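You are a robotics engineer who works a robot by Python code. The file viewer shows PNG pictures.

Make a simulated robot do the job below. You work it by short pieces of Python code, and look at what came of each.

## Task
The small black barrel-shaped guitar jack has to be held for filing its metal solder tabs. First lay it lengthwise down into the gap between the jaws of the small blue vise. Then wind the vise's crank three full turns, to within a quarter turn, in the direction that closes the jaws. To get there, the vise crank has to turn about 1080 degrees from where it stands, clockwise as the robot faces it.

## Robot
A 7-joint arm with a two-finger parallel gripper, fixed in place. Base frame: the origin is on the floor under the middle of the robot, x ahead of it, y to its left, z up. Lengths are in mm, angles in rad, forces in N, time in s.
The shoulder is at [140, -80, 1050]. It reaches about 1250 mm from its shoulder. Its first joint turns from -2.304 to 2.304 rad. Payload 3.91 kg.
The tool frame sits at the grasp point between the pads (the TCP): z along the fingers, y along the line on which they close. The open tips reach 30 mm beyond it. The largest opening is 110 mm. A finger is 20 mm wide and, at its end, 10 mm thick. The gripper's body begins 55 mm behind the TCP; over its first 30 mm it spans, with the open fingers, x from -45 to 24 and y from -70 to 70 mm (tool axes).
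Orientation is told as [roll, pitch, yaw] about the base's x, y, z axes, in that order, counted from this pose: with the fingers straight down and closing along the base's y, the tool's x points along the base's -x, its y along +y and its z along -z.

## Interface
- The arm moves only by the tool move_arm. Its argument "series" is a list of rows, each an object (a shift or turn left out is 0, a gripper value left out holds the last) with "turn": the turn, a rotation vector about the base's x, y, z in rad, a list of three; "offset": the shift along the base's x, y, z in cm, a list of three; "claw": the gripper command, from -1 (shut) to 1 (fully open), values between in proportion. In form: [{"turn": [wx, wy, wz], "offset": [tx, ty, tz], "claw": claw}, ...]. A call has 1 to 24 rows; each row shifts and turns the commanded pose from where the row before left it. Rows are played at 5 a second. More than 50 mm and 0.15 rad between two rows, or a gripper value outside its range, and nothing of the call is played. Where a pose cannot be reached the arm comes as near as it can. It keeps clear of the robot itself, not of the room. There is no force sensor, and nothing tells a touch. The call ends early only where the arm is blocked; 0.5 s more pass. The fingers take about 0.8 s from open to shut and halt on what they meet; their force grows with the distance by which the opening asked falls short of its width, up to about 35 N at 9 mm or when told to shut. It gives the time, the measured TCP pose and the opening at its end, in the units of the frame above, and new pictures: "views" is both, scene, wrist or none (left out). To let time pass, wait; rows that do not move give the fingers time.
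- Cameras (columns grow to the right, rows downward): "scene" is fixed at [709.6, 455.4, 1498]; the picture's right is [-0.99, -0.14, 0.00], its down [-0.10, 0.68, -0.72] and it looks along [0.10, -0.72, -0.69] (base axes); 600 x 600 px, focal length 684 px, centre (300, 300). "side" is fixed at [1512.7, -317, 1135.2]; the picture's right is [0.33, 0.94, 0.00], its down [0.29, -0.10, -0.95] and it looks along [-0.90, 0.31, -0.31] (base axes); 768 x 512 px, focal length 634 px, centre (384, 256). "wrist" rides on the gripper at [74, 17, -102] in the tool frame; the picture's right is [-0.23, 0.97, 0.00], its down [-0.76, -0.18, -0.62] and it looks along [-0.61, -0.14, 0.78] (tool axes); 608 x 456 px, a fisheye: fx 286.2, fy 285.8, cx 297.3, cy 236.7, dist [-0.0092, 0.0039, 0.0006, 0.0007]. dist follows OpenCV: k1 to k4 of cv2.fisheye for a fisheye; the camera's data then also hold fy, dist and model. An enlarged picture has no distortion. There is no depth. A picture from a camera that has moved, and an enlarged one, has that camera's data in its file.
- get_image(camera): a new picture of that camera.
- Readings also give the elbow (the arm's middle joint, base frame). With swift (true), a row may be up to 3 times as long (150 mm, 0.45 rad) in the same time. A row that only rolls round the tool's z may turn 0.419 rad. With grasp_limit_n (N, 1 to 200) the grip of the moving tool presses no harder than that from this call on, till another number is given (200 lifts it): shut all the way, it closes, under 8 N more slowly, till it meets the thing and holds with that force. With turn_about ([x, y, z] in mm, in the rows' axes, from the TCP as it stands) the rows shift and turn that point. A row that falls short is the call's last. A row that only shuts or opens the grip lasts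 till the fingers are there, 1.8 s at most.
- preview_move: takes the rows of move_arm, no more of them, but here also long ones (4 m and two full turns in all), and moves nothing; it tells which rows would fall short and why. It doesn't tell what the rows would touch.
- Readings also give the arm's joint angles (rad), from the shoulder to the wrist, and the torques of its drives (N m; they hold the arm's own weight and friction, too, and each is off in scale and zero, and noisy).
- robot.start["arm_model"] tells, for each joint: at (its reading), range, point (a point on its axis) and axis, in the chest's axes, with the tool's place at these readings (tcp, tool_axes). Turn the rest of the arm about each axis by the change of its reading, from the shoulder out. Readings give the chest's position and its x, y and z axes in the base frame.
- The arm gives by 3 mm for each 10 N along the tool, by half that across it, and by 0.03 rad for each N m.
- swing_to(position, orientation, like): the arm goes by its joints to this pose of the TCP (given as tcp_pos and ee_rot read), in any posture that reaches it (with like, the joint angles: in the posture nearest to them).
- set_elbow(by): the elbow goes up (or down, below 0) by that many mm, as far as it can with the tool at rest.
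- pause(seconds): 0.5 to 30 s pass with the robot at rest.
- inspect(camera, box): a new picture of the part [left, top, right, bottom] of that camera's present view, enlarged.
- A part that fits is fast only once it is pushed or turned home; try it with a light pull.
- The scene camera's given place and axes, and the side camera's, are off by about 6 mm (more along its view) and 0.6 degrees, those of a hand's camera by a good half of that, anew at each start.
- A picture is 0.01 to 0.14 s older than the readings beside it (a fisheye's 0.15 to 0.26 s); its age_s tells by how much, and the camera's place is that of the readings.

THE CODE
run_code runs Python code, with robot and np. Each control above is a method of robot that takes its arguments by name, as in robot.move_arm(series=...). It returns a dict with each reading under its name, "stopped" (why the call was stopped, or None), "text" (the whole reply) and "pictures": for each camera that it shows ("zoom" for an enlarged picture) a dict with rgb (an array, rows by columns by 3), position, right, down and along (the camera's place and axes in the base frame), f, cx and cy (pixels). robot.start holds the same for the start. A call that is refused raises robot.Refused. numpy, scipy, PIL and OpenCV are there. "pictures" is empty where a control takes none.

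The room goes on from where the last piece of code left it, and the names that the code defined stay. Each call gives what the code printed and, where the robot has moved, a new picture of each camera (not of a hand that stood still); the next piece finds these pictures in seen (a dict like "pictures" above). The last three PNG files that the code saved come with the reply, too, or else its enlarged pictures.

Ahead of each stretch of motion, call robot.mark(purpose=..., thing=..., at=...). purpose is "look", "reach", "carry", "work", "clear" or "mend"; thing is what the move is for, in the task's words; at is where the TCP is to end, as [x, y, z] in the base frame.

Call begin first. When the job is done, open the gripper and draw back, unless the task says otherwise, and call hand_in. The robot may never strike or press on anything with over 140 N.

Request:
begin()

```text
The code runs in /workdir/runs/start0.
t: 0.0
tcp_pos: [548.9, -153.9, 1098.4]
ee_rot: [0.001, 0.001, 0.0]
finger_gap: 110.0
joint angles: [0.155, -0.068, -0.023, 2.346, -0.002, 0.864, -0.178]
joint torques: [-0.22, -13.49, -0.03, -13.8, -0.08, 0.08, -0.02]
elbow: [145.1, -79.4, 1592.7]
chest position: [139.8, -1.0, 1049.8]
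chest axes: [[1.0, -0.0002, 0.0], [0.0002, 1.0, 0.0], [0.0, 0.0, 1.0]]
at 0 s; pictures: scene, wrist, side
```

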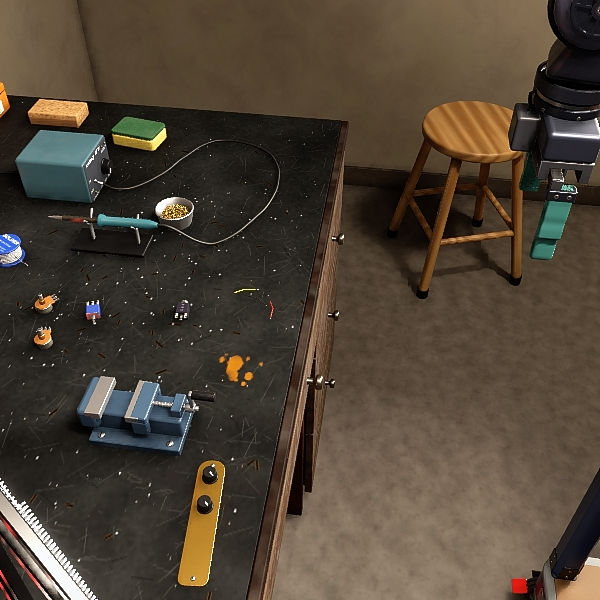

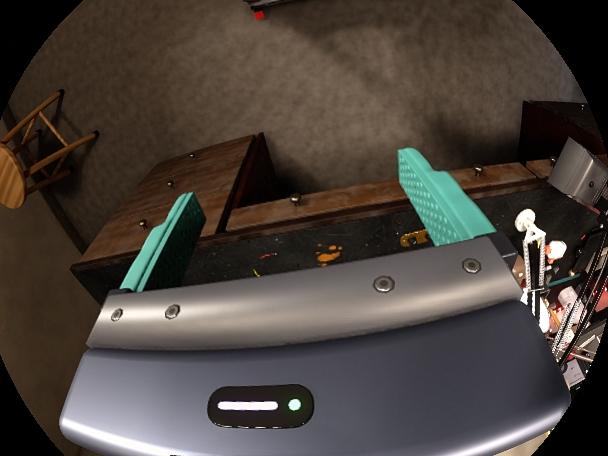

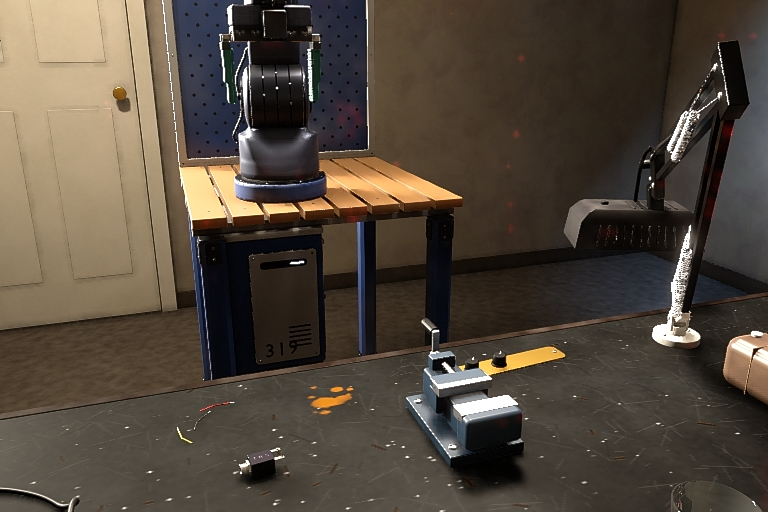

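```python
import json
print(robot.start.keys())
for k,v in robot.start.items():
    if k not in('pictures','text'): print(k,v)
for c,p in robot.start['pictures'].items():
    print(c,{k:v for k,v in p.items() if k!='rgb'})
a=robot.inspect(camera='scene',box=[60,330,230,500])
b=robot.inspect(camera='side',box=[385,305,555,475])
c=robot.inspect(camera='side',box=[215,420,305,510])
print(a['text'])
```

```text
dict_keys(['stopped', 'text', 't', 'tcp_pos', 'ee_rot', 'finger_gap', 'joint angles', 'joint torques', 'elbow', 'chest position', 'chest axes', 'pictures', 'arm_model'])
stopped None
t 0.0
tcp_pos [548.9, -153.9, 1098.4]
ee_rot [0.001, 0.001, 0.0]
finger_gap 110.0
joint angles [0.155, -0.068, -0.023, 2.346, -0.002, 0.864, -0.178]
joint torques [-0.22, -13.49, -0.03, -13.8, -0.08, 0.08, -0.02]
elbow [145.1, -79.4, 1592.7]
chest position [139.8, -1.0, 1049.8]
chest axes [[1.0, -0.0002, 0.0], [0.0002, 1.0, 0.0], [0.0, 0.0, 1.0]]
arm_model {'at': [0.15603, -0.06824, -0.02339, 2.34537, -0.00209, 0.86464, -0.17785], 'range': [[-2.25147, 2.25147], [-1.46608, 2.05949], [-2.56563, 2.56563], [0.03491, 2.56563], [-2.86234, 2.86234], [-2.00713, 2.00713], [-3.00197, 3.00197]], 'point': [[0.0, -80.0, -169.8], [0.0, -80.0, 0.2], [-11.0, -78.2, 162.1], [7.2, -82.1, 542.8], [155.3, -108.9, 473.0], [409.5, -154.6, 252.7], [409.5, -154.6, 182.7]], 'axis': [[0.0, 0.0, -1.0], [0.1554, 0.9878, 0.0], [-0.0674, 0.0106, 0.9977], [0.1784, 0.984, 0.0016], [0.7488, -0.1347, -0.649], [0.1771, 0.9842, 0.0], [0.0, 0.0, -1.0]], 'slides': [False, False, False, False, False, False, False], 'tcp': [409.5, -154.6, 47.7], 'tool_axes': [[-1.0, 0.0002, 0.0], [0.0002, 1.0, 0.0], [0.0, 0.0, -1.0]]}
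scene {'position': array([ 709.6,  455.4, 1498. ]), 'right': array([-0.9895, -0.1445,  0.    ]), 'down': array([-0.0998,  0.6836, -0.723 ]), 'along': array([ 0.1045, -0.7154, -0.6909]), 'f': 683.8, 'cx': 300.0, 'cy': 300.0, 'age_s': 0.04}
wrist {'position': array([ 475.7, -138.5, 1200.3]), 'right': array([ 0.2289,  0.9734, -0.0013]), 'down': array([ 0.7614, -0.1782,  0.6233]), 'along': array([ 0.6066, -0.1436, -0.7819]), 'f': 286.2, 'cx': 297.3, 'cy': 236.7, 'fy': 285.8, 'dist': array([-0.0092,  0.0039,  0.0006,  0.0007]), 'model': 'fisheye', 'age_s': 0.173}
side {'position': array([1512.7, -317. , 1135.2]), 'right': array([0.329 , 0.9443, 0.    ]), 'down': array([ 0.2934, -0.1022, -0.9505]), 'along': array([-0.8976,  0.3127, -0.3107]), 'f': 634.1, 'cx': 384.0, 'cy': 256.0, 'age_s': 0.037}
3.53 times; it has an f, cx and cy of its own
at 0 s; pictures: 002_zoom.png, 003_zoom.png, 004_zoom.png
```

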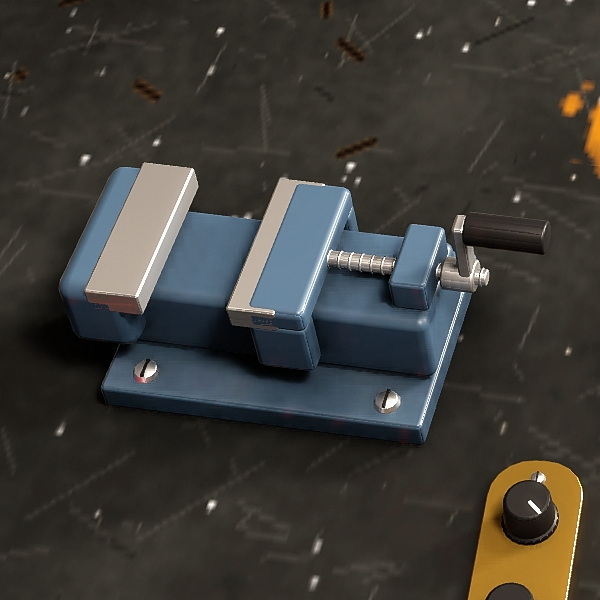

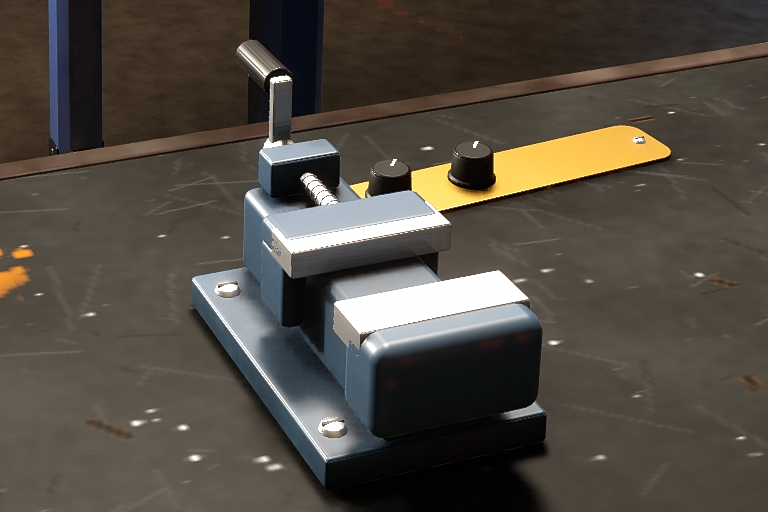

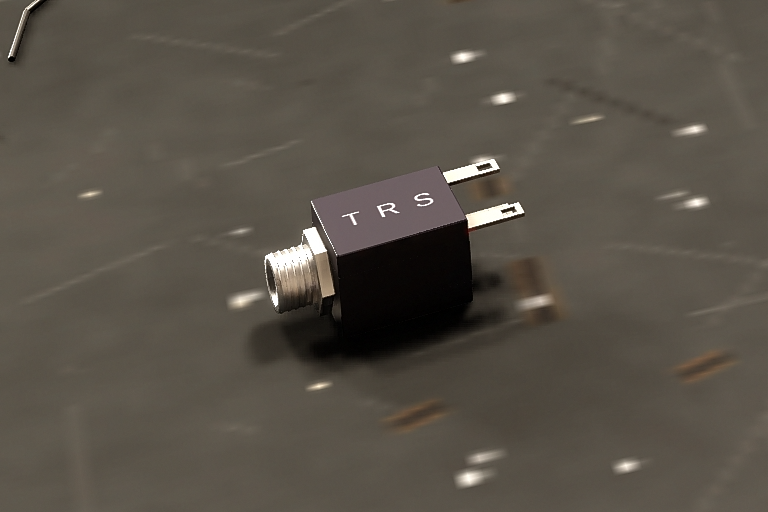

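```python
Z={}
Z['sv']=a['pictures']['zoom'];Z['dv']=b['pictures']['zoom'];Z['dj']=c['pictures']['zoom']
Z['sj']=robot.inspect(camera='scene',box=[141,270,221,350])['pictures']['zoom']
Z['so']=robot.inspect(camera='scene',box=[0,220,170,390])['pictures']['zoom']
Z['sc']=robot.inspect(camera='scene',box=[140,355,240,455])['pictures']['zoom']
```

```text
at 0 s; pictures: 005_zoom.png, 006_zoom.png, 007_zoom.png
```

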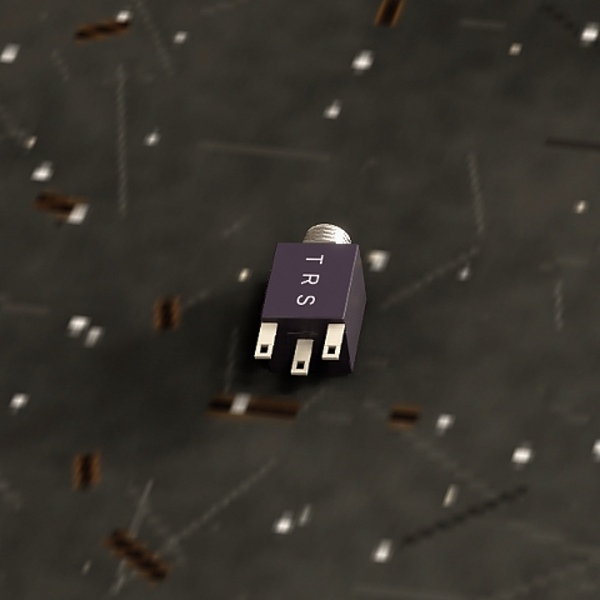

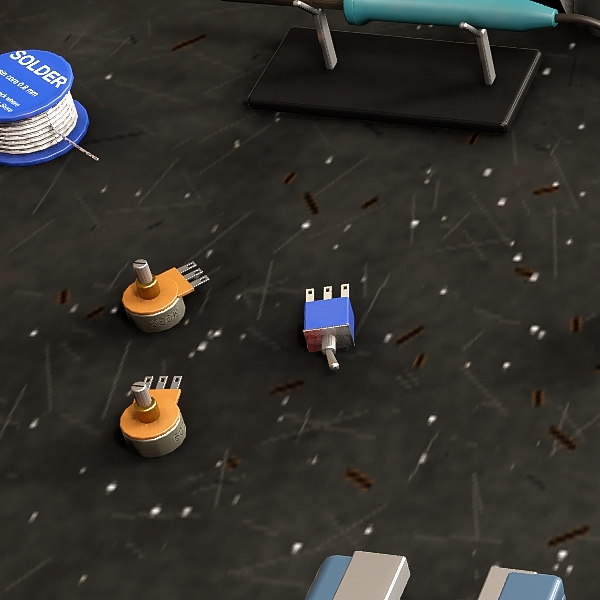

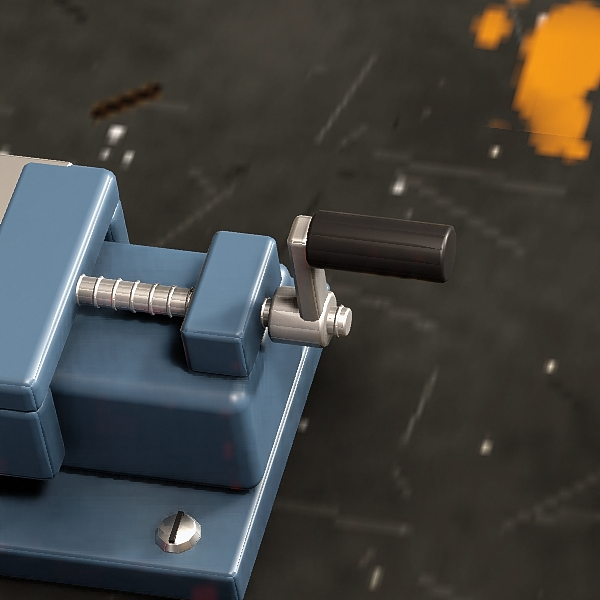

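```python
import cv2
from PIL import Image, ImageDraw
def ray(p,uv):
    u,v=uv
    if p.get('model')=='fisheye':
        K=np.array([[p['f'],0,p['cx']],[0,p['fy'],p['cy']],[0,0,1.]])
        x,y=cv2.fisheye.undistortPoints(np.array([[[u,v]]],float),K,np.array(p['dist'],float))[0,0]
    else:
        x=(u-p['cx'])/p['f'];y=(v-p['cy'])/p.get('fy',p['f'])
    d=x*np.array(p['right'])+y*np.array(p['down'])+np.array(p['along'])
    return np.array(p['position'],float),d/np.linalg.norm(d)
def tri(*obs):
    A=np.zeros((3,3));B=np.zeros(3);rs=[]
    for p,uv in obs:
        o,d=ray(p,uv);M=np.eye(3)-np.outer(d,d);A+=M;B+=M@o;rs.append((o,M))
    X=np.linalg.solve(A,B)
    return X,[round(float(np.linalg.norm(M@(X-o))),1) for o,M in rs]
def atz(p,uv,z):
    o,d=ray(p,uv);return o+d*(z-o[2])/d[2]
def proj(p,X):
    q=np.array(X,float)-p['position'];x,y,z=q@p['right'],q@p['down'],q@p['along']
    if p.get('model')=='fisheye':
        K=np.array([[p['f'],0,p['cx']],[0,p['fy'],p['cy']],[0,0,1.]])
        return cv2.fisheye.distortPoints(np.array([[[x/z,y/z]]]),K,np.array(p['dist'],float))[0,0]
    return np.array([p['cx']+p['f']*x/z,p['cy']+p.get('fy',p['f'])*y/z])
np.set_printoptions(precision=1,suppress=True)
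for k in Z: print(k,{kk:v for kk,v in Z[k].items() if kk in('f','cx','cy')},Z[k]['rgb'].shape)
for n,u,v in [('fj -y+x',(143,163),(360,335)),('fj -y-x',(194,168),(334,302)),('fj +y+x',(85,291),(529,299)),('fj +y-x',(138,298),(499,271)),
  ('mj -y+x',(279,179),(292,254)),('mj +y+x',(226,308),(451,223)),('knob',(530,498),(390,165))]:
    print(n,*tri((Z['sv'],u),(Z['dv'],v)))
for n,u,v in [('j -y+x',(276,243),(337,254)),('j -y-x',(358,244),(311,201)),('j +y+x',(262,317),(466,219)),('j +y-x',(345,319),(439,167))]:
    print(n,*tri((Z['sj'],u),(Z['dj'],v)))
Z['dc']=robot.inspect(camera='side',box=[400,312,490,372])['pictures']['zoom']
Z['sg']=robot.inspect(camera='scene',box=[70,360,170,460])['pictures']['zoom']
Z['dg']=robot.inspect(camera='side',box=[410,360,538,445])['pictures']['zoom']
```

```text
sv {'f': 2413.3, 'cx': 847.1, 'cy': -105.9} (600, 600, 3)
dv {'f': 1909.7, 'cx': 125.0, 'cy': -147.6} (512, 768, 3)
dj {'f': 3607.2, 'cx': 1089.4, 'cy': -933.0} (512, 768, 3)
sj {'f': 5128.3, 'cx': 1192.5, 'cy': 225.0} (600, 600, 3)
so {'f': 2413.3, 'cx': 1058.8, 'cy': 282.4} (600, 600, 3)
sc {'f': 4102.6, 'cx': 960.0, 'cy': -330.0} (600, 600, 3)
fj -y+x [1050.3  -78.2  809.4] [0.7, 0.7]
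fj -y-x [1030.8  -78.1  809.8] [0.5, 0.5]
fj +y+x [1049.7  -18.6  809.9] [0.5, 0.5]
fj +y-x [1030.5  -18.6  809.4] [0.3, 0.3]
mj -y+x [998.2 -78.1 809.3] [0.6, 0.6]
mj +y+x [998.1 -18.6 810.1] [0.5, 0.5]
knob [884.3  16.9 770.6] [0.2, 0.2]
j -y+x [1004.4 -268.   769.7] [1.3, 1.3]
j -y-x [ 987.9 -270.2  769.3] [1.1, 1.1]
j +y+x [1001.5 -246.7  769.4] [1.1, 1.1]
j +y-x [ 984.9 -248.6  769.1] [0.9, 0.9]
at 0 s; pictures: 008_zoom.png, 009_zoom.png, 010_zoom.png
```

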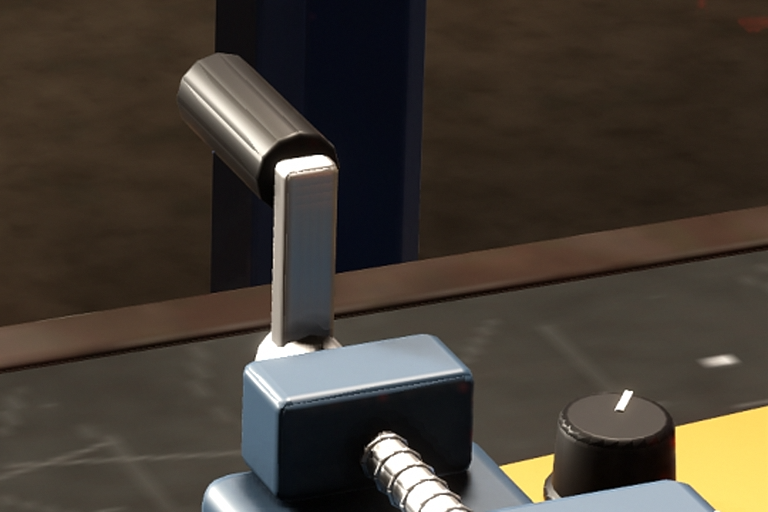

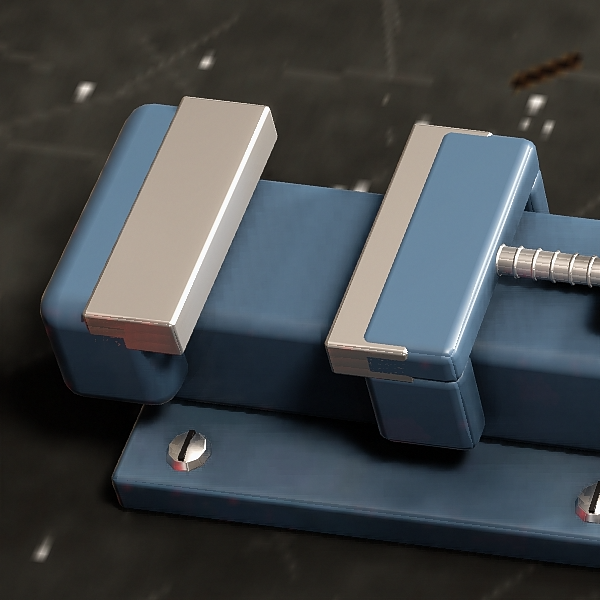

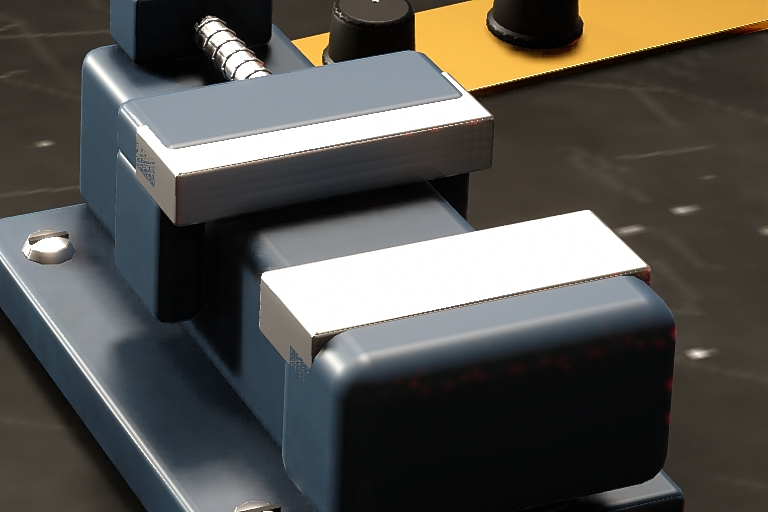

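```python
def aty(p,uv,y):
    o,d=ray(p,uv);return o+d*(y-o[1])/d[1]
def atx(p,uv,x):
    o,d=ray(p,uv);return o+d*(x-o[0])/d[0]
for z in (785,790,792,795,798,800):
    print(z,atz(Z['sg'],(320,186),z),atz(Z['dg'],(450,206),z), atz(Z['sg'],(260,330),z))
print('jaw plate bottom',aty(Z['sg'],(183,354),-18.6),aty(Z['sg'],(331,373),-18.6),atx(Z['dg'],(177,225),998.2),atx(Z['dg'],(492,167),998.2))
print('jaw plate top',aty(Z['sg'],(174,323),-18.6),aty(Z['sg'],(326,343),-18.6),atx(Z['dg'],(177,175),998.2),atx(Z['dg'],(492,117),998.2))
print('jack bottom',atx(Z['dj'],(472,300),1001.5),atx(Z['dj'],(341,339),1004.4), aty(Z['sj'],(352,373),-248.6))
print('tabs',tri((Z['sj'],(264,358)),(Z['dj'],(522,208))),tri((Z['sj'],(331,359)),(Z['dj'],(498,165))))
print('barrel end', atx(Z['dj'],(272,284),997.5),atx(Z['dj'],(272,254),997.5),atx(Z['dj'],(276,313),997.5))
print('vise base',atx(Z['dv'],(327,489),1040),tri((Z['sv'],(102,388)),(Z['dv'],(546,410))))
# crank
print('arm top',tri((Z['sc'],(302,217)),(Z['dc'],(305,160))))
print('handle end',tri((Z['sc'],(449,254)),(Z['dc'],(210,85))))
print('handle root',tri((Z['sc'],(314,239)),(Z['dc'],(298,172))))
print('shaft end',aty(Z['sc'],(345,322),-48.3),'screw',aty(Z['sc'],(85,290),-48.3),aty(Z['sc'],(185,302),-48.3),tri((Z['sc'],(190,303)),(Z['dc'],(386,455))))
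print('hub',aty(Z['sc'],(328,320),-48.3),aty(Z['sc'],(275,314),-48.3))
print('table edge',atz(robot.start['pictures']['scene'],(312,380),750),atz(robot.start['pictures']['scene'],(347,123),750))
Z['sgr']=robot.inspect(camera='scene',box=[490,150,600,270])['pictures']['zoom']
Z['dgr']=robot.inspect(camera='side',box=[200,15,350,115])['pictures']['zoom']
```

```text
785 [1023.8  -76.4  785. ] [984.3 -18.9 785. ] [1023.6  -36.9  785. ]
790 [1021.6  -72.7  790. ] [991.9 -23.1 790. ] [1021.4  -33.4  790. ]
792 [1020.7  -71.2  792. ] [994.9 -24.8 792. ] [1020.5  -32.   792. ]
795 [1019.4  -68.9  795. ] [999.4 -27.4 795. ] [1019.2  -30.   795. ]
798 [1018.1  -66.7  798. ] [1003.9  -29.9  798. ] [1017.9  -27.9  798. ]
800 [1017.2  -65.2  800. ] [1007.   -31.6  800. ] [1017.   -26.5  800. ]
jaw plate bottom [1031.   -18.6  799.5] [999.  -18.6 799.3] [998.2 -78.4 800.6] [998.2 -18.9 800.3]
jaw plate top [1030.7  -18.6  810.2] [998.2 -18.6 809.7] [998.2 -78.7 810.1] [998.2 -19.5 810.2]
jack bottom [1001.5 -247.4  754.6] [1004.4 -269.4  754.5] [ 986.  -248.6  752.3]
tabs (array([ 998.7, -237.1,  767.5]), [1.0, 1.0]) (array([ 985.3, -238.7,  767.4]), [0.9, 0.9])
barrel end [ 997.5 -279.1  762.7] [ 997.5 -278.7  768.4] [ 997.5 -278.8  757. ]
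vise base [1040.   -83.1  747.4] (array([1049.2,   -8.4,  766. ]), [0.7, 0.7])
arm top (array([920. , -49.7, 835.8]), [0.4, 0.4])
handle end (array([888.3, -48.7, 832.4]), [0.8, 0.8])
handle root (array([916.9, -48.3, 832. ]), [0.5, 0.5])
shaft end [913.6 -48.3 804.3] screw [970.  -48.3 804.6] [948.2 -48.3 804.6] (array([946.6, -48.2, 805.3]), [0.5, 0.5])
hub [917.3 -48.3 804.3] [928.7 -48.3 804.2]
table edge [ 782.4 -159.9  750. ] [ 802.1 -884.4  750. ]
at 0 s; pictures: 011_zoom.png, 012_zoom.png
```

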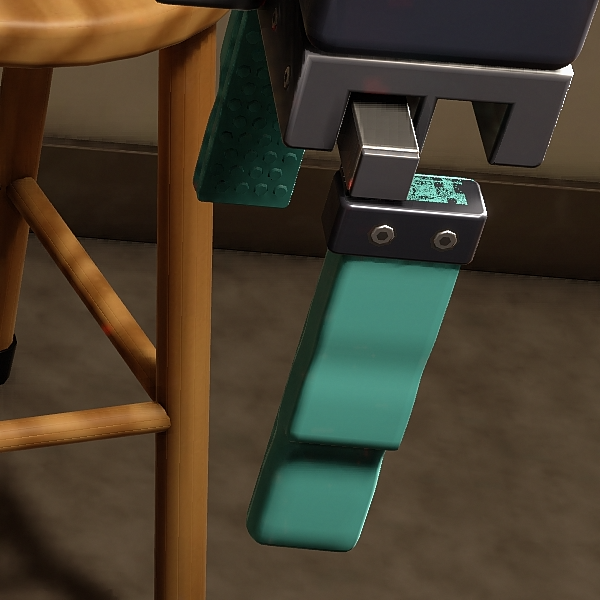

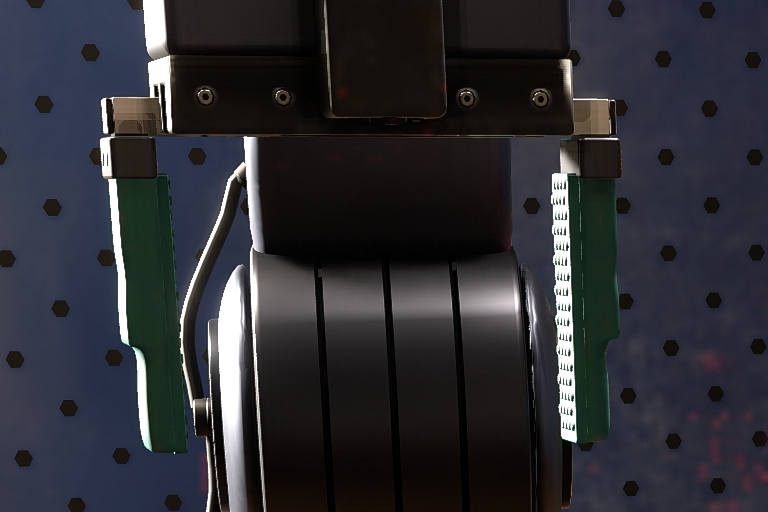

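```python
from scipy.spatial.transform import Rotation as Rot
R0=np.diag([-1.,1,-1])
def Rof(rpy): return Rot.from_euler('xyz',rpy).as_matrix()@R0
def fingers(pos,rpy,gap):
    R=Rof(rpy);segs=[]
    for s in(-1,1):
        c=lambda x,y,z:np.array(pos)+R@np.array([x,s*(gap/2+y),z])
        q=[(-10,0),(10,0),(10,10),(-10,10)]
        for i in range(4):
            segs.append((c(*q[i],30),c(*q[(i+1)%4],30)));segs.append((c(*q[i],30),c(*q[i],0)))
    return segs
def draw(p,segs,col=(255,0,0),im=None):
    im=im or Image.fromarray(p['rgb']);d=ImageDraw.Draw(im)
    for a_,b_ in segs:
        pts=[tuple(proj(p,np.array(a_)*(1-t)+np.array(b_)*t)) for t in np.linspace(0,1,6)]
        d.line(pts,fill=col,width=1)
    return im
st=robot.start
sg=fingers(st['tcp_pos'],st['ee_rot'],110)
draw(Z['sgr'],sg).save('a.png');draw(Z['dgr'],sg).save('b.png')
draw(st['pictures']['wrist'],sg).resize((1216,912)).save('c.png')
```

```text
at 0 s; pictures: a.png, b.png, c.png
```

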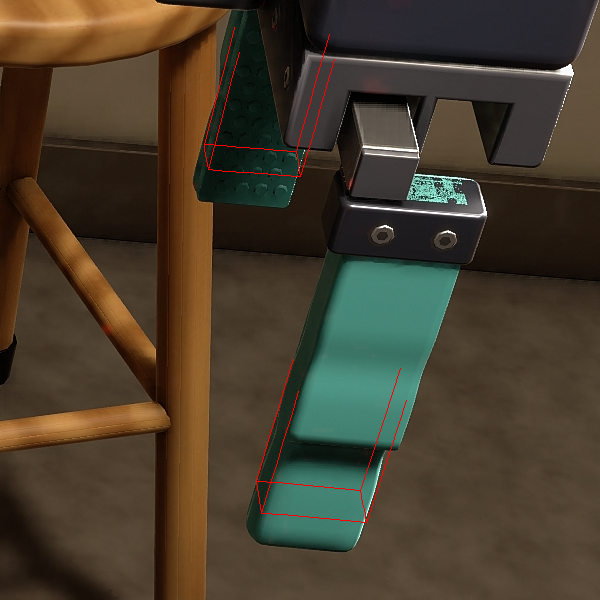

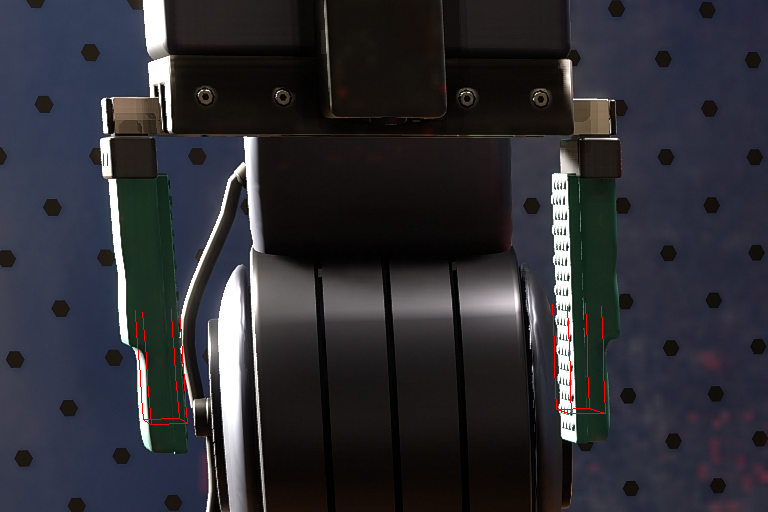

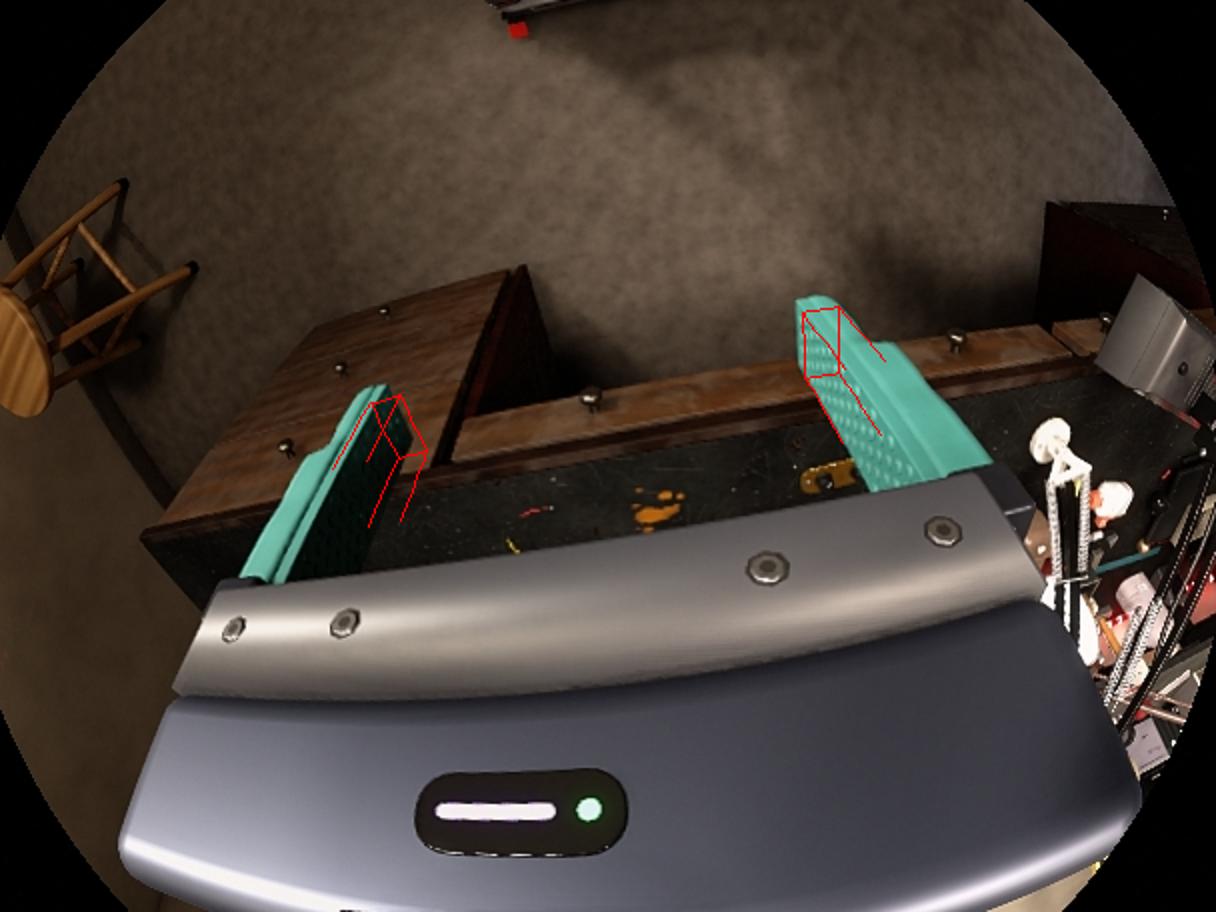

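```python
cmd={'p':np.array(st['tcp_pos'],float),'R':Rot.from_euler('xyz',[0,0,0]),'g':110.}
log=[]
def claw(g): return float(np.clip(g/55-1,-1,1))
def bez(P,n=400):
    P=[np.array(p,float) for p in P];t=np.linspace(0,1,n)[:,None];Q=[p[None]+0*t for p in P]
    while len(Q)>1: Q=[Q[i]*(1-t)+Q[i+1]*t for i in range(len(Q)-1)]
    return Q[0]
def ease(n,a=0.3):
    t=(np.arange(n*50)+.5)/(n*50);v=np.minimum(1,np.minimum(t/a,(1-t)/a));v=np.sin(v*np.pi/2)
    s=np.cumsum(v);s/=s[-1];return s[49::50]
def plan(ctrl,n,rpy=None,g=None,gspan=(0,1),rspan=(0,.85),start=None):
    s0=start or cmd
    C=bez([s0['p']]+list(ctrl));L=np.r_[0,np.cumsum(np.linalg.norm(np.diff(C,axis=0),axis=1))]
    R1=Rot.from_euler('xyz',rpy) if rpy is not None else s0['R'];dv=(R1*s0['R'].inv()).as_rotvec()
    g1=s0['g'] if g is None else g;out=[]
    for s in ease(n):
        p=np.array([np.interp(s*L[-1],L,C[:,i]) for i in range(3)])
        fr=np.clip((s-rspan[0])/(rspan[1]-rspan[0]),0,1);fg=np.clip((s-gspan[0])/(gspan[1]-gspan[0]),0,1)
        out.append({'p':p,'R':Rot.from_rotvec(dv*fr)*s0['R'],'g':s0['g']+(g1-s0['g'])*fg})
    return out
def rows(W):
    prev=cmd;o=[]
    for w in W:
        o.append({'offset':[float(x) for x in (w['p']-prev['p'])/10],'turn':[float(x) for x in (w['R']*prev['R'].inv()).as_rotvec()],'claw':claw(w['g'])});prev=w
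    return o
def go(W,**kw):
    r=robot.move_arm(series=rows(W),**kw);cmd.update(W[-1]);log.append(r)
    print('t',r['t'],'stop',r['stopped'],'cmd',cmd['p'],'tcp',r['tcp_pos'],r['ee_rot'],'gap',r['finger_gap'],'tq',r['joint torques'])
    return r
W=plan([[800,-215,1060],[996,-258,990],[996,-258,842]],16,rpy=[0,0,np.radians(7.8)],g=64,gspan=(.2,.8))
print(max(np.linalg.norm(r['offset']) for r in rows(W)))
pv=robot.preview_move(series=rows(W));print(pv['text'])
```

```text
4.528654876779061
every row is in reach
at 0 s; pictures: scene, wrist, side
```

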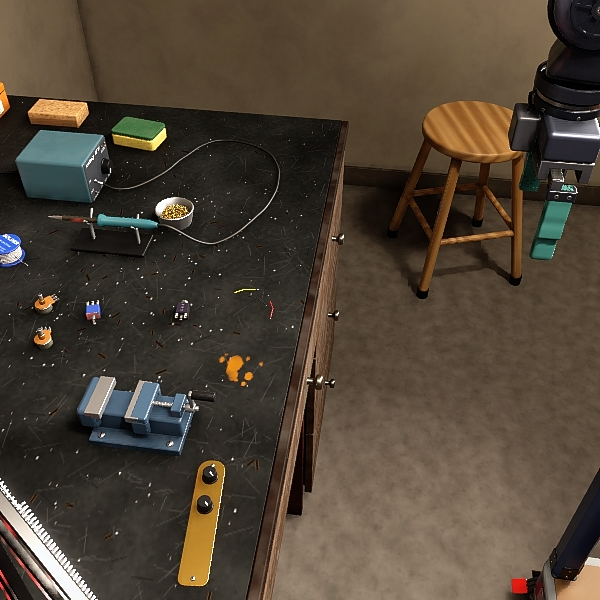

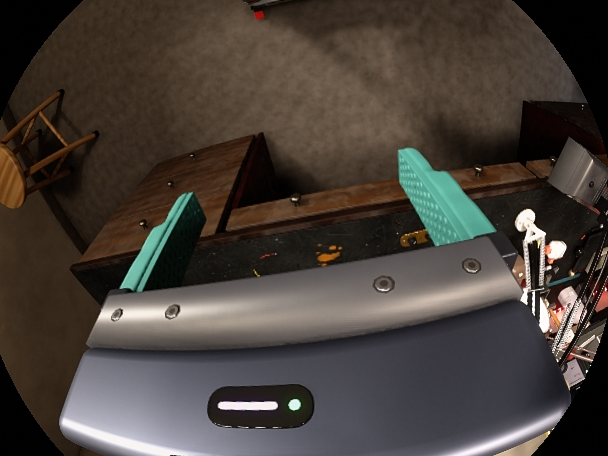

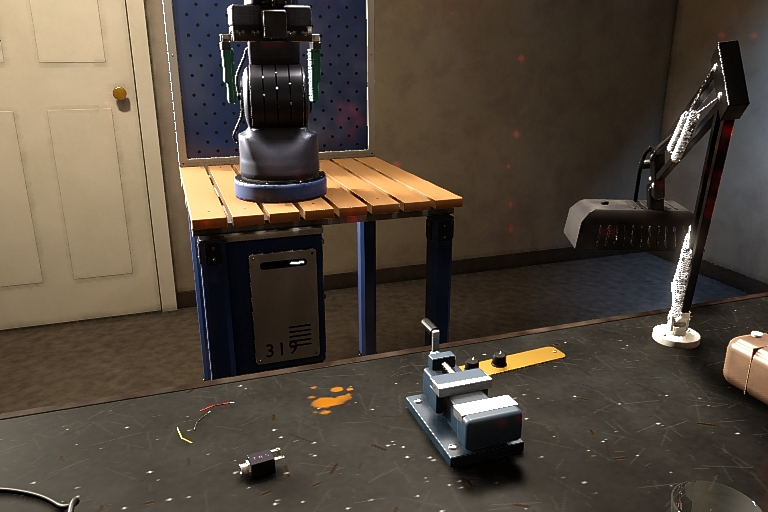

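```python
robot.mark(purpose='reach',thing='guitar jack',at=[996,-258,792])
r1=go(W)
Z['s1']=robot.inspect(camera='scene',box=[125,225,235,335])['pictures']['zoom']
Z['d1']=robot.inspect(camera='side',box=[165,365,345,485])['pictures']['zoom']
Z['w1']=robot.inspect(camera='wrist',box=[190,110,430,290])['pictures']['zoom']
sg=fingers(r1['tcp_pos'],r1['ee_rot'],r1['finger_gap'])
draw(Z['s1'],sg).save('a.png');draw(Z['d1'],sg).save('b.png');draw(Z['w1'],sg).save('c.png')
```

```text
t 3.7 stop None cmd [ 996. -258.  842.] tcp [998.4, -257.7, 840.8] [0.0, -0.001, 0.133] gap 64.1 tq [-0.33, -52.27, -0.02, -13.89, -0.01, 0.0, 0.03]
at 4 s; pictures: scene, wrist, side, a.png, b.png, c.png
```

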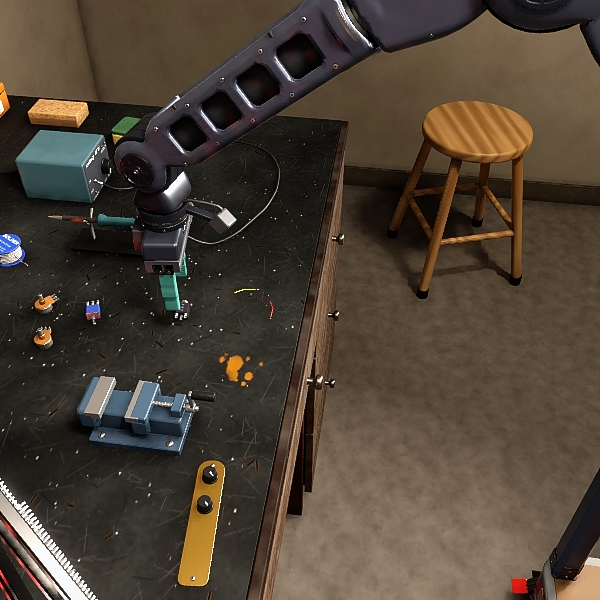

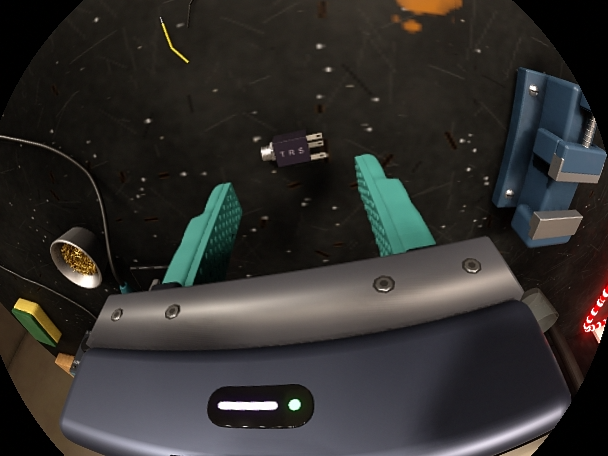

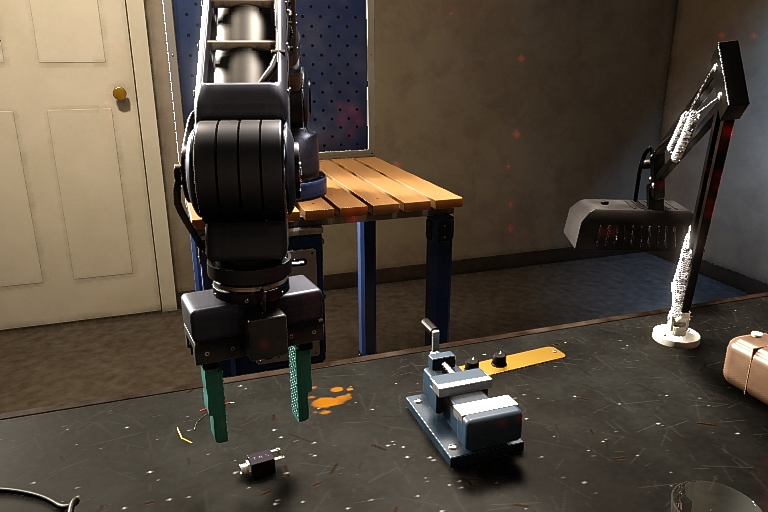

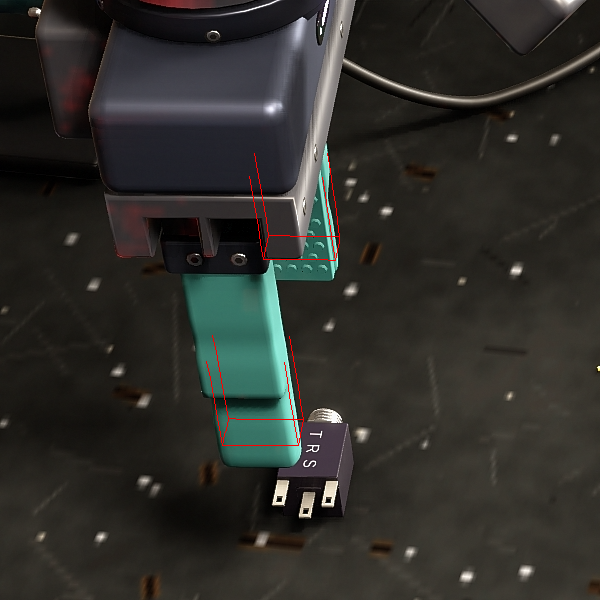

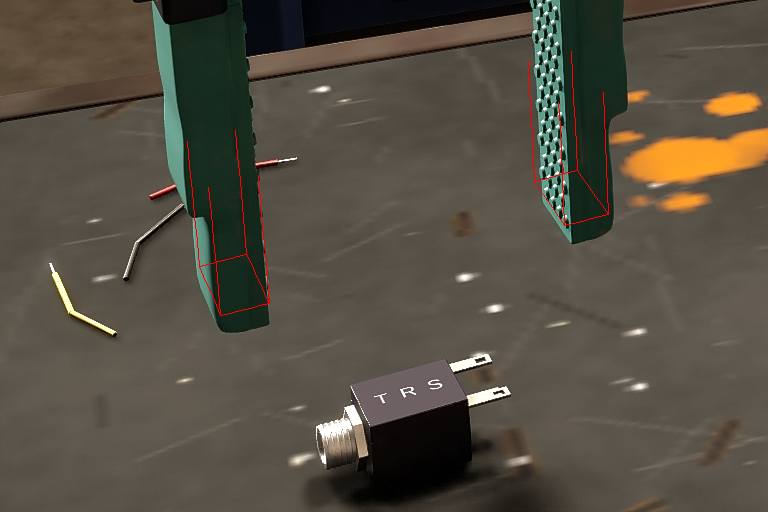

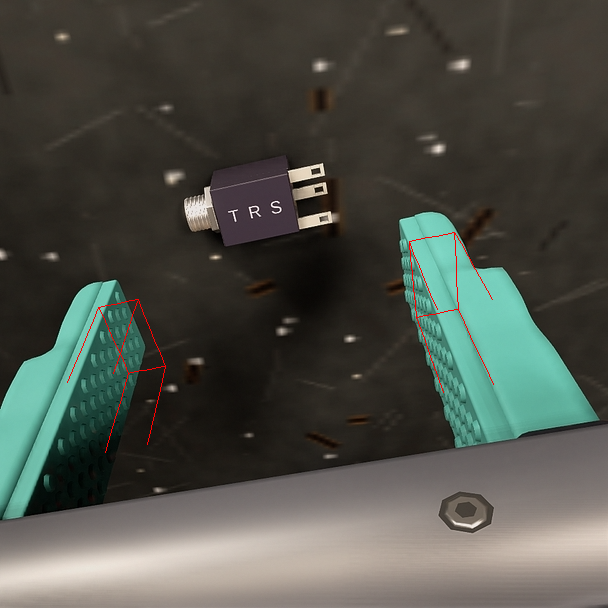

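```python
r=robot.get_image(camera='wrist');print({k:v for k,v in r.items() if k not in('pictures','text')})
R1=Rof(r1['ee_rot']);p1=np.array(r1['tcp_pos'])
tip=p1+R1@np.array([0,0,30])
X,e=tri((Z['s1'],proj(Z['s1'],tip)+[-3,21]),(Z['d1'],proj(Z['d1'],tip)+[2.3,19]));off=X-tip
print('offset',off,e)
for n,u,v,w in [('j -y+x',(276,243),(337,254),(226,246)),('j -y-x',(358,244),(311,201),(219,184)),('j +y+x',(262,317),(466,219),(299,232)),('j +y-x',(345,319),(439,167),(290,170))]:
    X,e=tri((Z['sj'],u),(Z['dj'],v));print(n,X-off,atz(Z['w1'],w,(X-off)[2]))
Z['w1b']=robot.inspect(camera='wrist',box=[250,110,340,185])['pictures']['zoom']
Z['d1b']=robot.inspect(camera='side',box=[200,400,320,490])['pictures']['zoom']
Z['w1v']=robot.inspect(camera='wrist',box=[470,60,608,260])['pictures']['zoom']
```

```text
{'stopped': None, 'taken': ''}
offset [ 0.5  1.1 -5.5] [1.3, 1.3]
j -y+x [1003.9 -269.1  775.1] [ 997.4 -272.2  775.1]
j -y-x [ 987.4 -271.3  774.8] [ 979.8 -271.7  774.8]
j +y+x [1000.9 -247.8  774.9] [ 995.3 -251.2  774.9]
j +y-x [ 984.4 -249.7  774.5] [ 978.  -252.4  774.5]
at 4 s; pictures: 021_zoom.png, 022_zoom.png, 023_zoom.png
```

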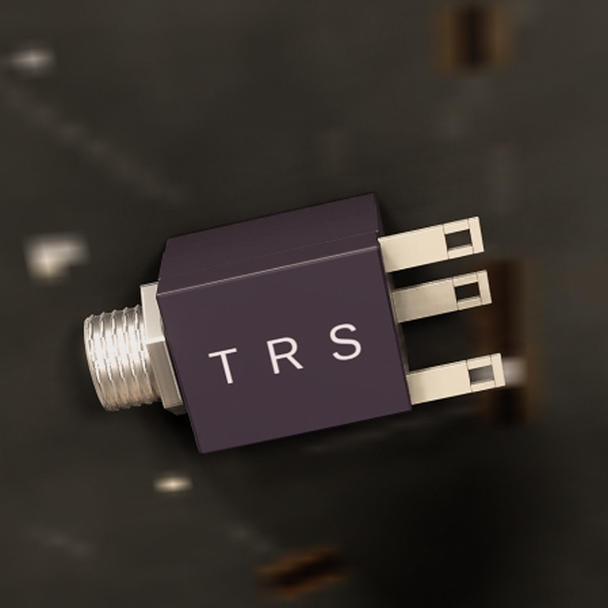

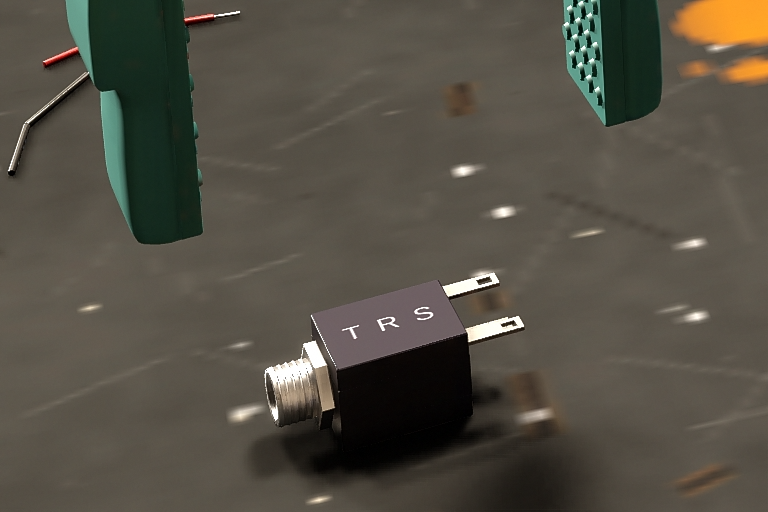

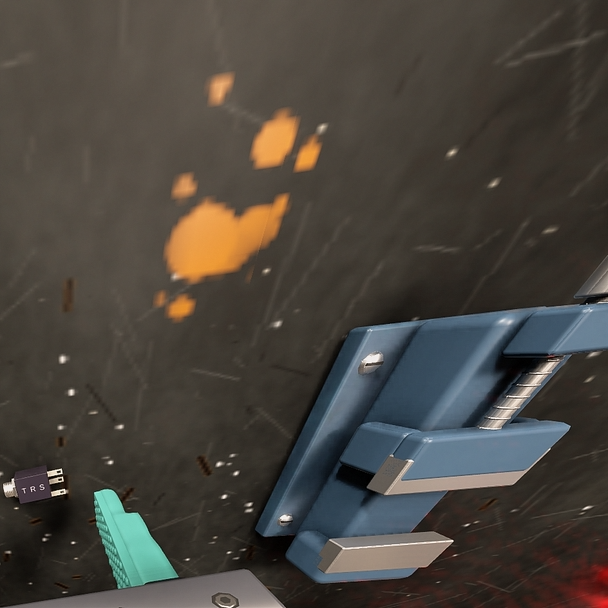

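```python
from scipy.optimize import least_squares
Z['w0']=st['pictures']['wrist']
camof=lambda k:{'s':0,'d':1,'w':2}[k[0]]
def corr(p,c):
    A=np.array([p['right'],p['down'],p['along']],float).T
    q=dict(p);q['position']=np.array(p['position'],float)+A@c[:3]
    B=A@Rot.from_rotvec(c[3:]).as_matrix();q['right'],q['down'],q['along']=B.T
    return q
PTS={
'j1':{'sj':(276,243),'dj':(337,254),'w1b':(201,453)},'j2':{'sj':(358,244),'dj':(311,201),'w1b':(159,294)},
'j3':{'sj':(262,317),'dj':(466,219),'w1b':(411,409)},'j4':{'sj':(345,319),'dj':(439,167),'w1b':(382,246)},
'A':{'sj':(377,259),'dj':(243,300),'w1b':(55,256)},'B':{'sj':(245,274),'dj':(319,386),'w1b':(173,484)},
'D':{'sj':(404,415),'dj':(489,189),'w1b':(475,37)},'E':{'sj':(166,313),'dj':(415,415),'w1b':(303,570)},
'tab1':{'sj':(264,358),'dj':(522,208),'w1b':(503,370)},'tab2':{'sj':(331,359),'dj':(498,165),'w1b':(482,234)},
'f--':{'sg':(268,107),'dg':(262,273),'w1v':(339,545)},'f-+':{'sg':(183,97),'dg':(314,337),'w1v':(333,572)},
'f+-':{'sg':(173,323),'dg':(589,210),'w1v':(453,539)},'f++':{'sg':(83,316),'dg':(651,269),'w1v':(428,567)},
'm-':{'sg':(415,125),'dg':(177,175),'w1v':(384,494)},'m+':{'sg':(326,343),'dg':(492,117),'w1v':(519,481)},
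'hend':{'sc':(449,254),'dc':(210,85)},'screw':{'sc':(190,303),'dc':(386,455)}}
# finger pad corners: (picture, reading, tool x sign, tool y sign, pixel)
FO=[('d1b',r1,-1,-1,(203,234)),('d1b',r1,-1,1,(607,126)),('w1',r1,1,-1,(116,281)),('w1',r1,1,1,(400,220)),('w1',r1,-1,-1,(146,351)),('s1',r1,1,-1,(334,280)),
('sgr',st,1,-1,(289,208)),('sgr',st,-1,-1,(197,201)),('dgr',st,-1,-1,(186,453)),('dgr',st,-1,1,(578,444)),('w0',st,1,-1,(192.5,192)),('w0',st,1,1,(398,150))]
def ba():
    names=list(PTS);X0=np.array([tri(*[(Z[k],uv) for k,uv in PTS[n].items()])[0] for n in names])
    def res(x):
        C=x[:18].reshape(3,6);hw,dl,L=x[18:21];X=x[21:].reshape(-1,3);o=[]
        Q={}
        def e(k,P,uv,s):
            if k not in Q:Q[k]=corr(Z[k],C[camof(k)])
            q=Q[k];return (proj(q,P)-uv)*np.linalg.norm(P-q['position'])/q['f']/s
        for n,P in zip(names,X):
            for k,uv in PTS[n].items():o+=list(e(k,P,uv,.4))
        for k,rr,sx,sy,uv in FO:
            P=np.array(rr['tcp_pos'])+Rof(rr['ee_rot'])@[sx*hw,sy*(rr['finger_gap']/2+dl),L];o+=list(e(k,P,uv,.5 if k[0]=='w' else .9))
        for i,s in enumerate((1,1,.55)):o+=list(C[i,:3]/(np.array([4,4,7])*s))+list(C[i,3:]/(.007*s))
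        o+=[(hw-9)/1,(dl-.7)/.7,(L-30)/.7]
        return np.array(o)
    s=least_squares(res,np.r_[np.zeros(18),9,.7,30,X0.ravel()],x_scale='jac')
    C=s.x[:18].reshape(3,6);print('cost',s.cost,len(s.fun),'max',abs(s.fun).max(),s.x[18:21])
    for c in C:print(c[:3],np.degrees(c[3:]).round(2).tolist())
    return C,dict(zip(names,s.x[21:].reshape(-1,3)))
CC,XP=ba()
for n in XP:print(n,XP[n])
cz=lambda k:corr(Z[k],CC[camof(k)])
```

```text
cost 78.33558140047047 149 max 5.671968788732664 [ 9.9  1.1 30.2]
[-1.6 -2.6 -3.8] [0.2, 0.22, -0.28]
[-0.8  2.1  0.2] [0.56, -0.02, 0.12]
[3.6 3.6 1.6] [-0.05, -0.01, -0.1]
j1 [1002.6 -269.3  774.9]
j2 [ 986.1 -271.4  774.7]
j3 [ 999.8 -248.   774.7]
j4 [ 983.4 -249.8  774.5]
A [ 986.9 -283.5  758.8]
B [1013.1 -274.9  758.8]
D [ 969.8 -239.6  759. ]
E [1025.5 -261.4  758.8]
tab1 [ 997.2 -238.5  772.8]
tab2 [ 983.7 -240.1  772.8]
f-- [1029.6  -80.7  812.4]
f-+ [1047.4  -77.8  815.3]
f+- [1029.5  -21.   813.8]
f++ [1049.1  -20.3  814.4]
m- [996.8 -79.8 814. ]
m+ [995.6 -19.9 814.7]
hend [886.6 -49.9 837.8]
screw [944.8 -49.6 810.3]
at 4 s; pictures: none, as the robot has not moved
```

```python
Z['w1g']=robot.inspect(camera='wrist',box=[520,140,608,250])['pictures']['zoom']
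Z['djb']=robot.inspect(camera='side',box=[235,440,295,490])['pictures']['zoom']
im=Z['djb']['rgb'].astype(float);Image.fromarray((255*(im/255)**.45).astype(np.uint8)).save('a.png')
Image.fromarray(Z['w1g']['rgb']).save('b.png')
im=Z['dg']['rgb'].astype(float);Image.fromarray((255*(im/255)**.55).astype(np.uint8)).save('c.png')
```

```text
at 4 s; pictures: a.png, b.png, c.png
```

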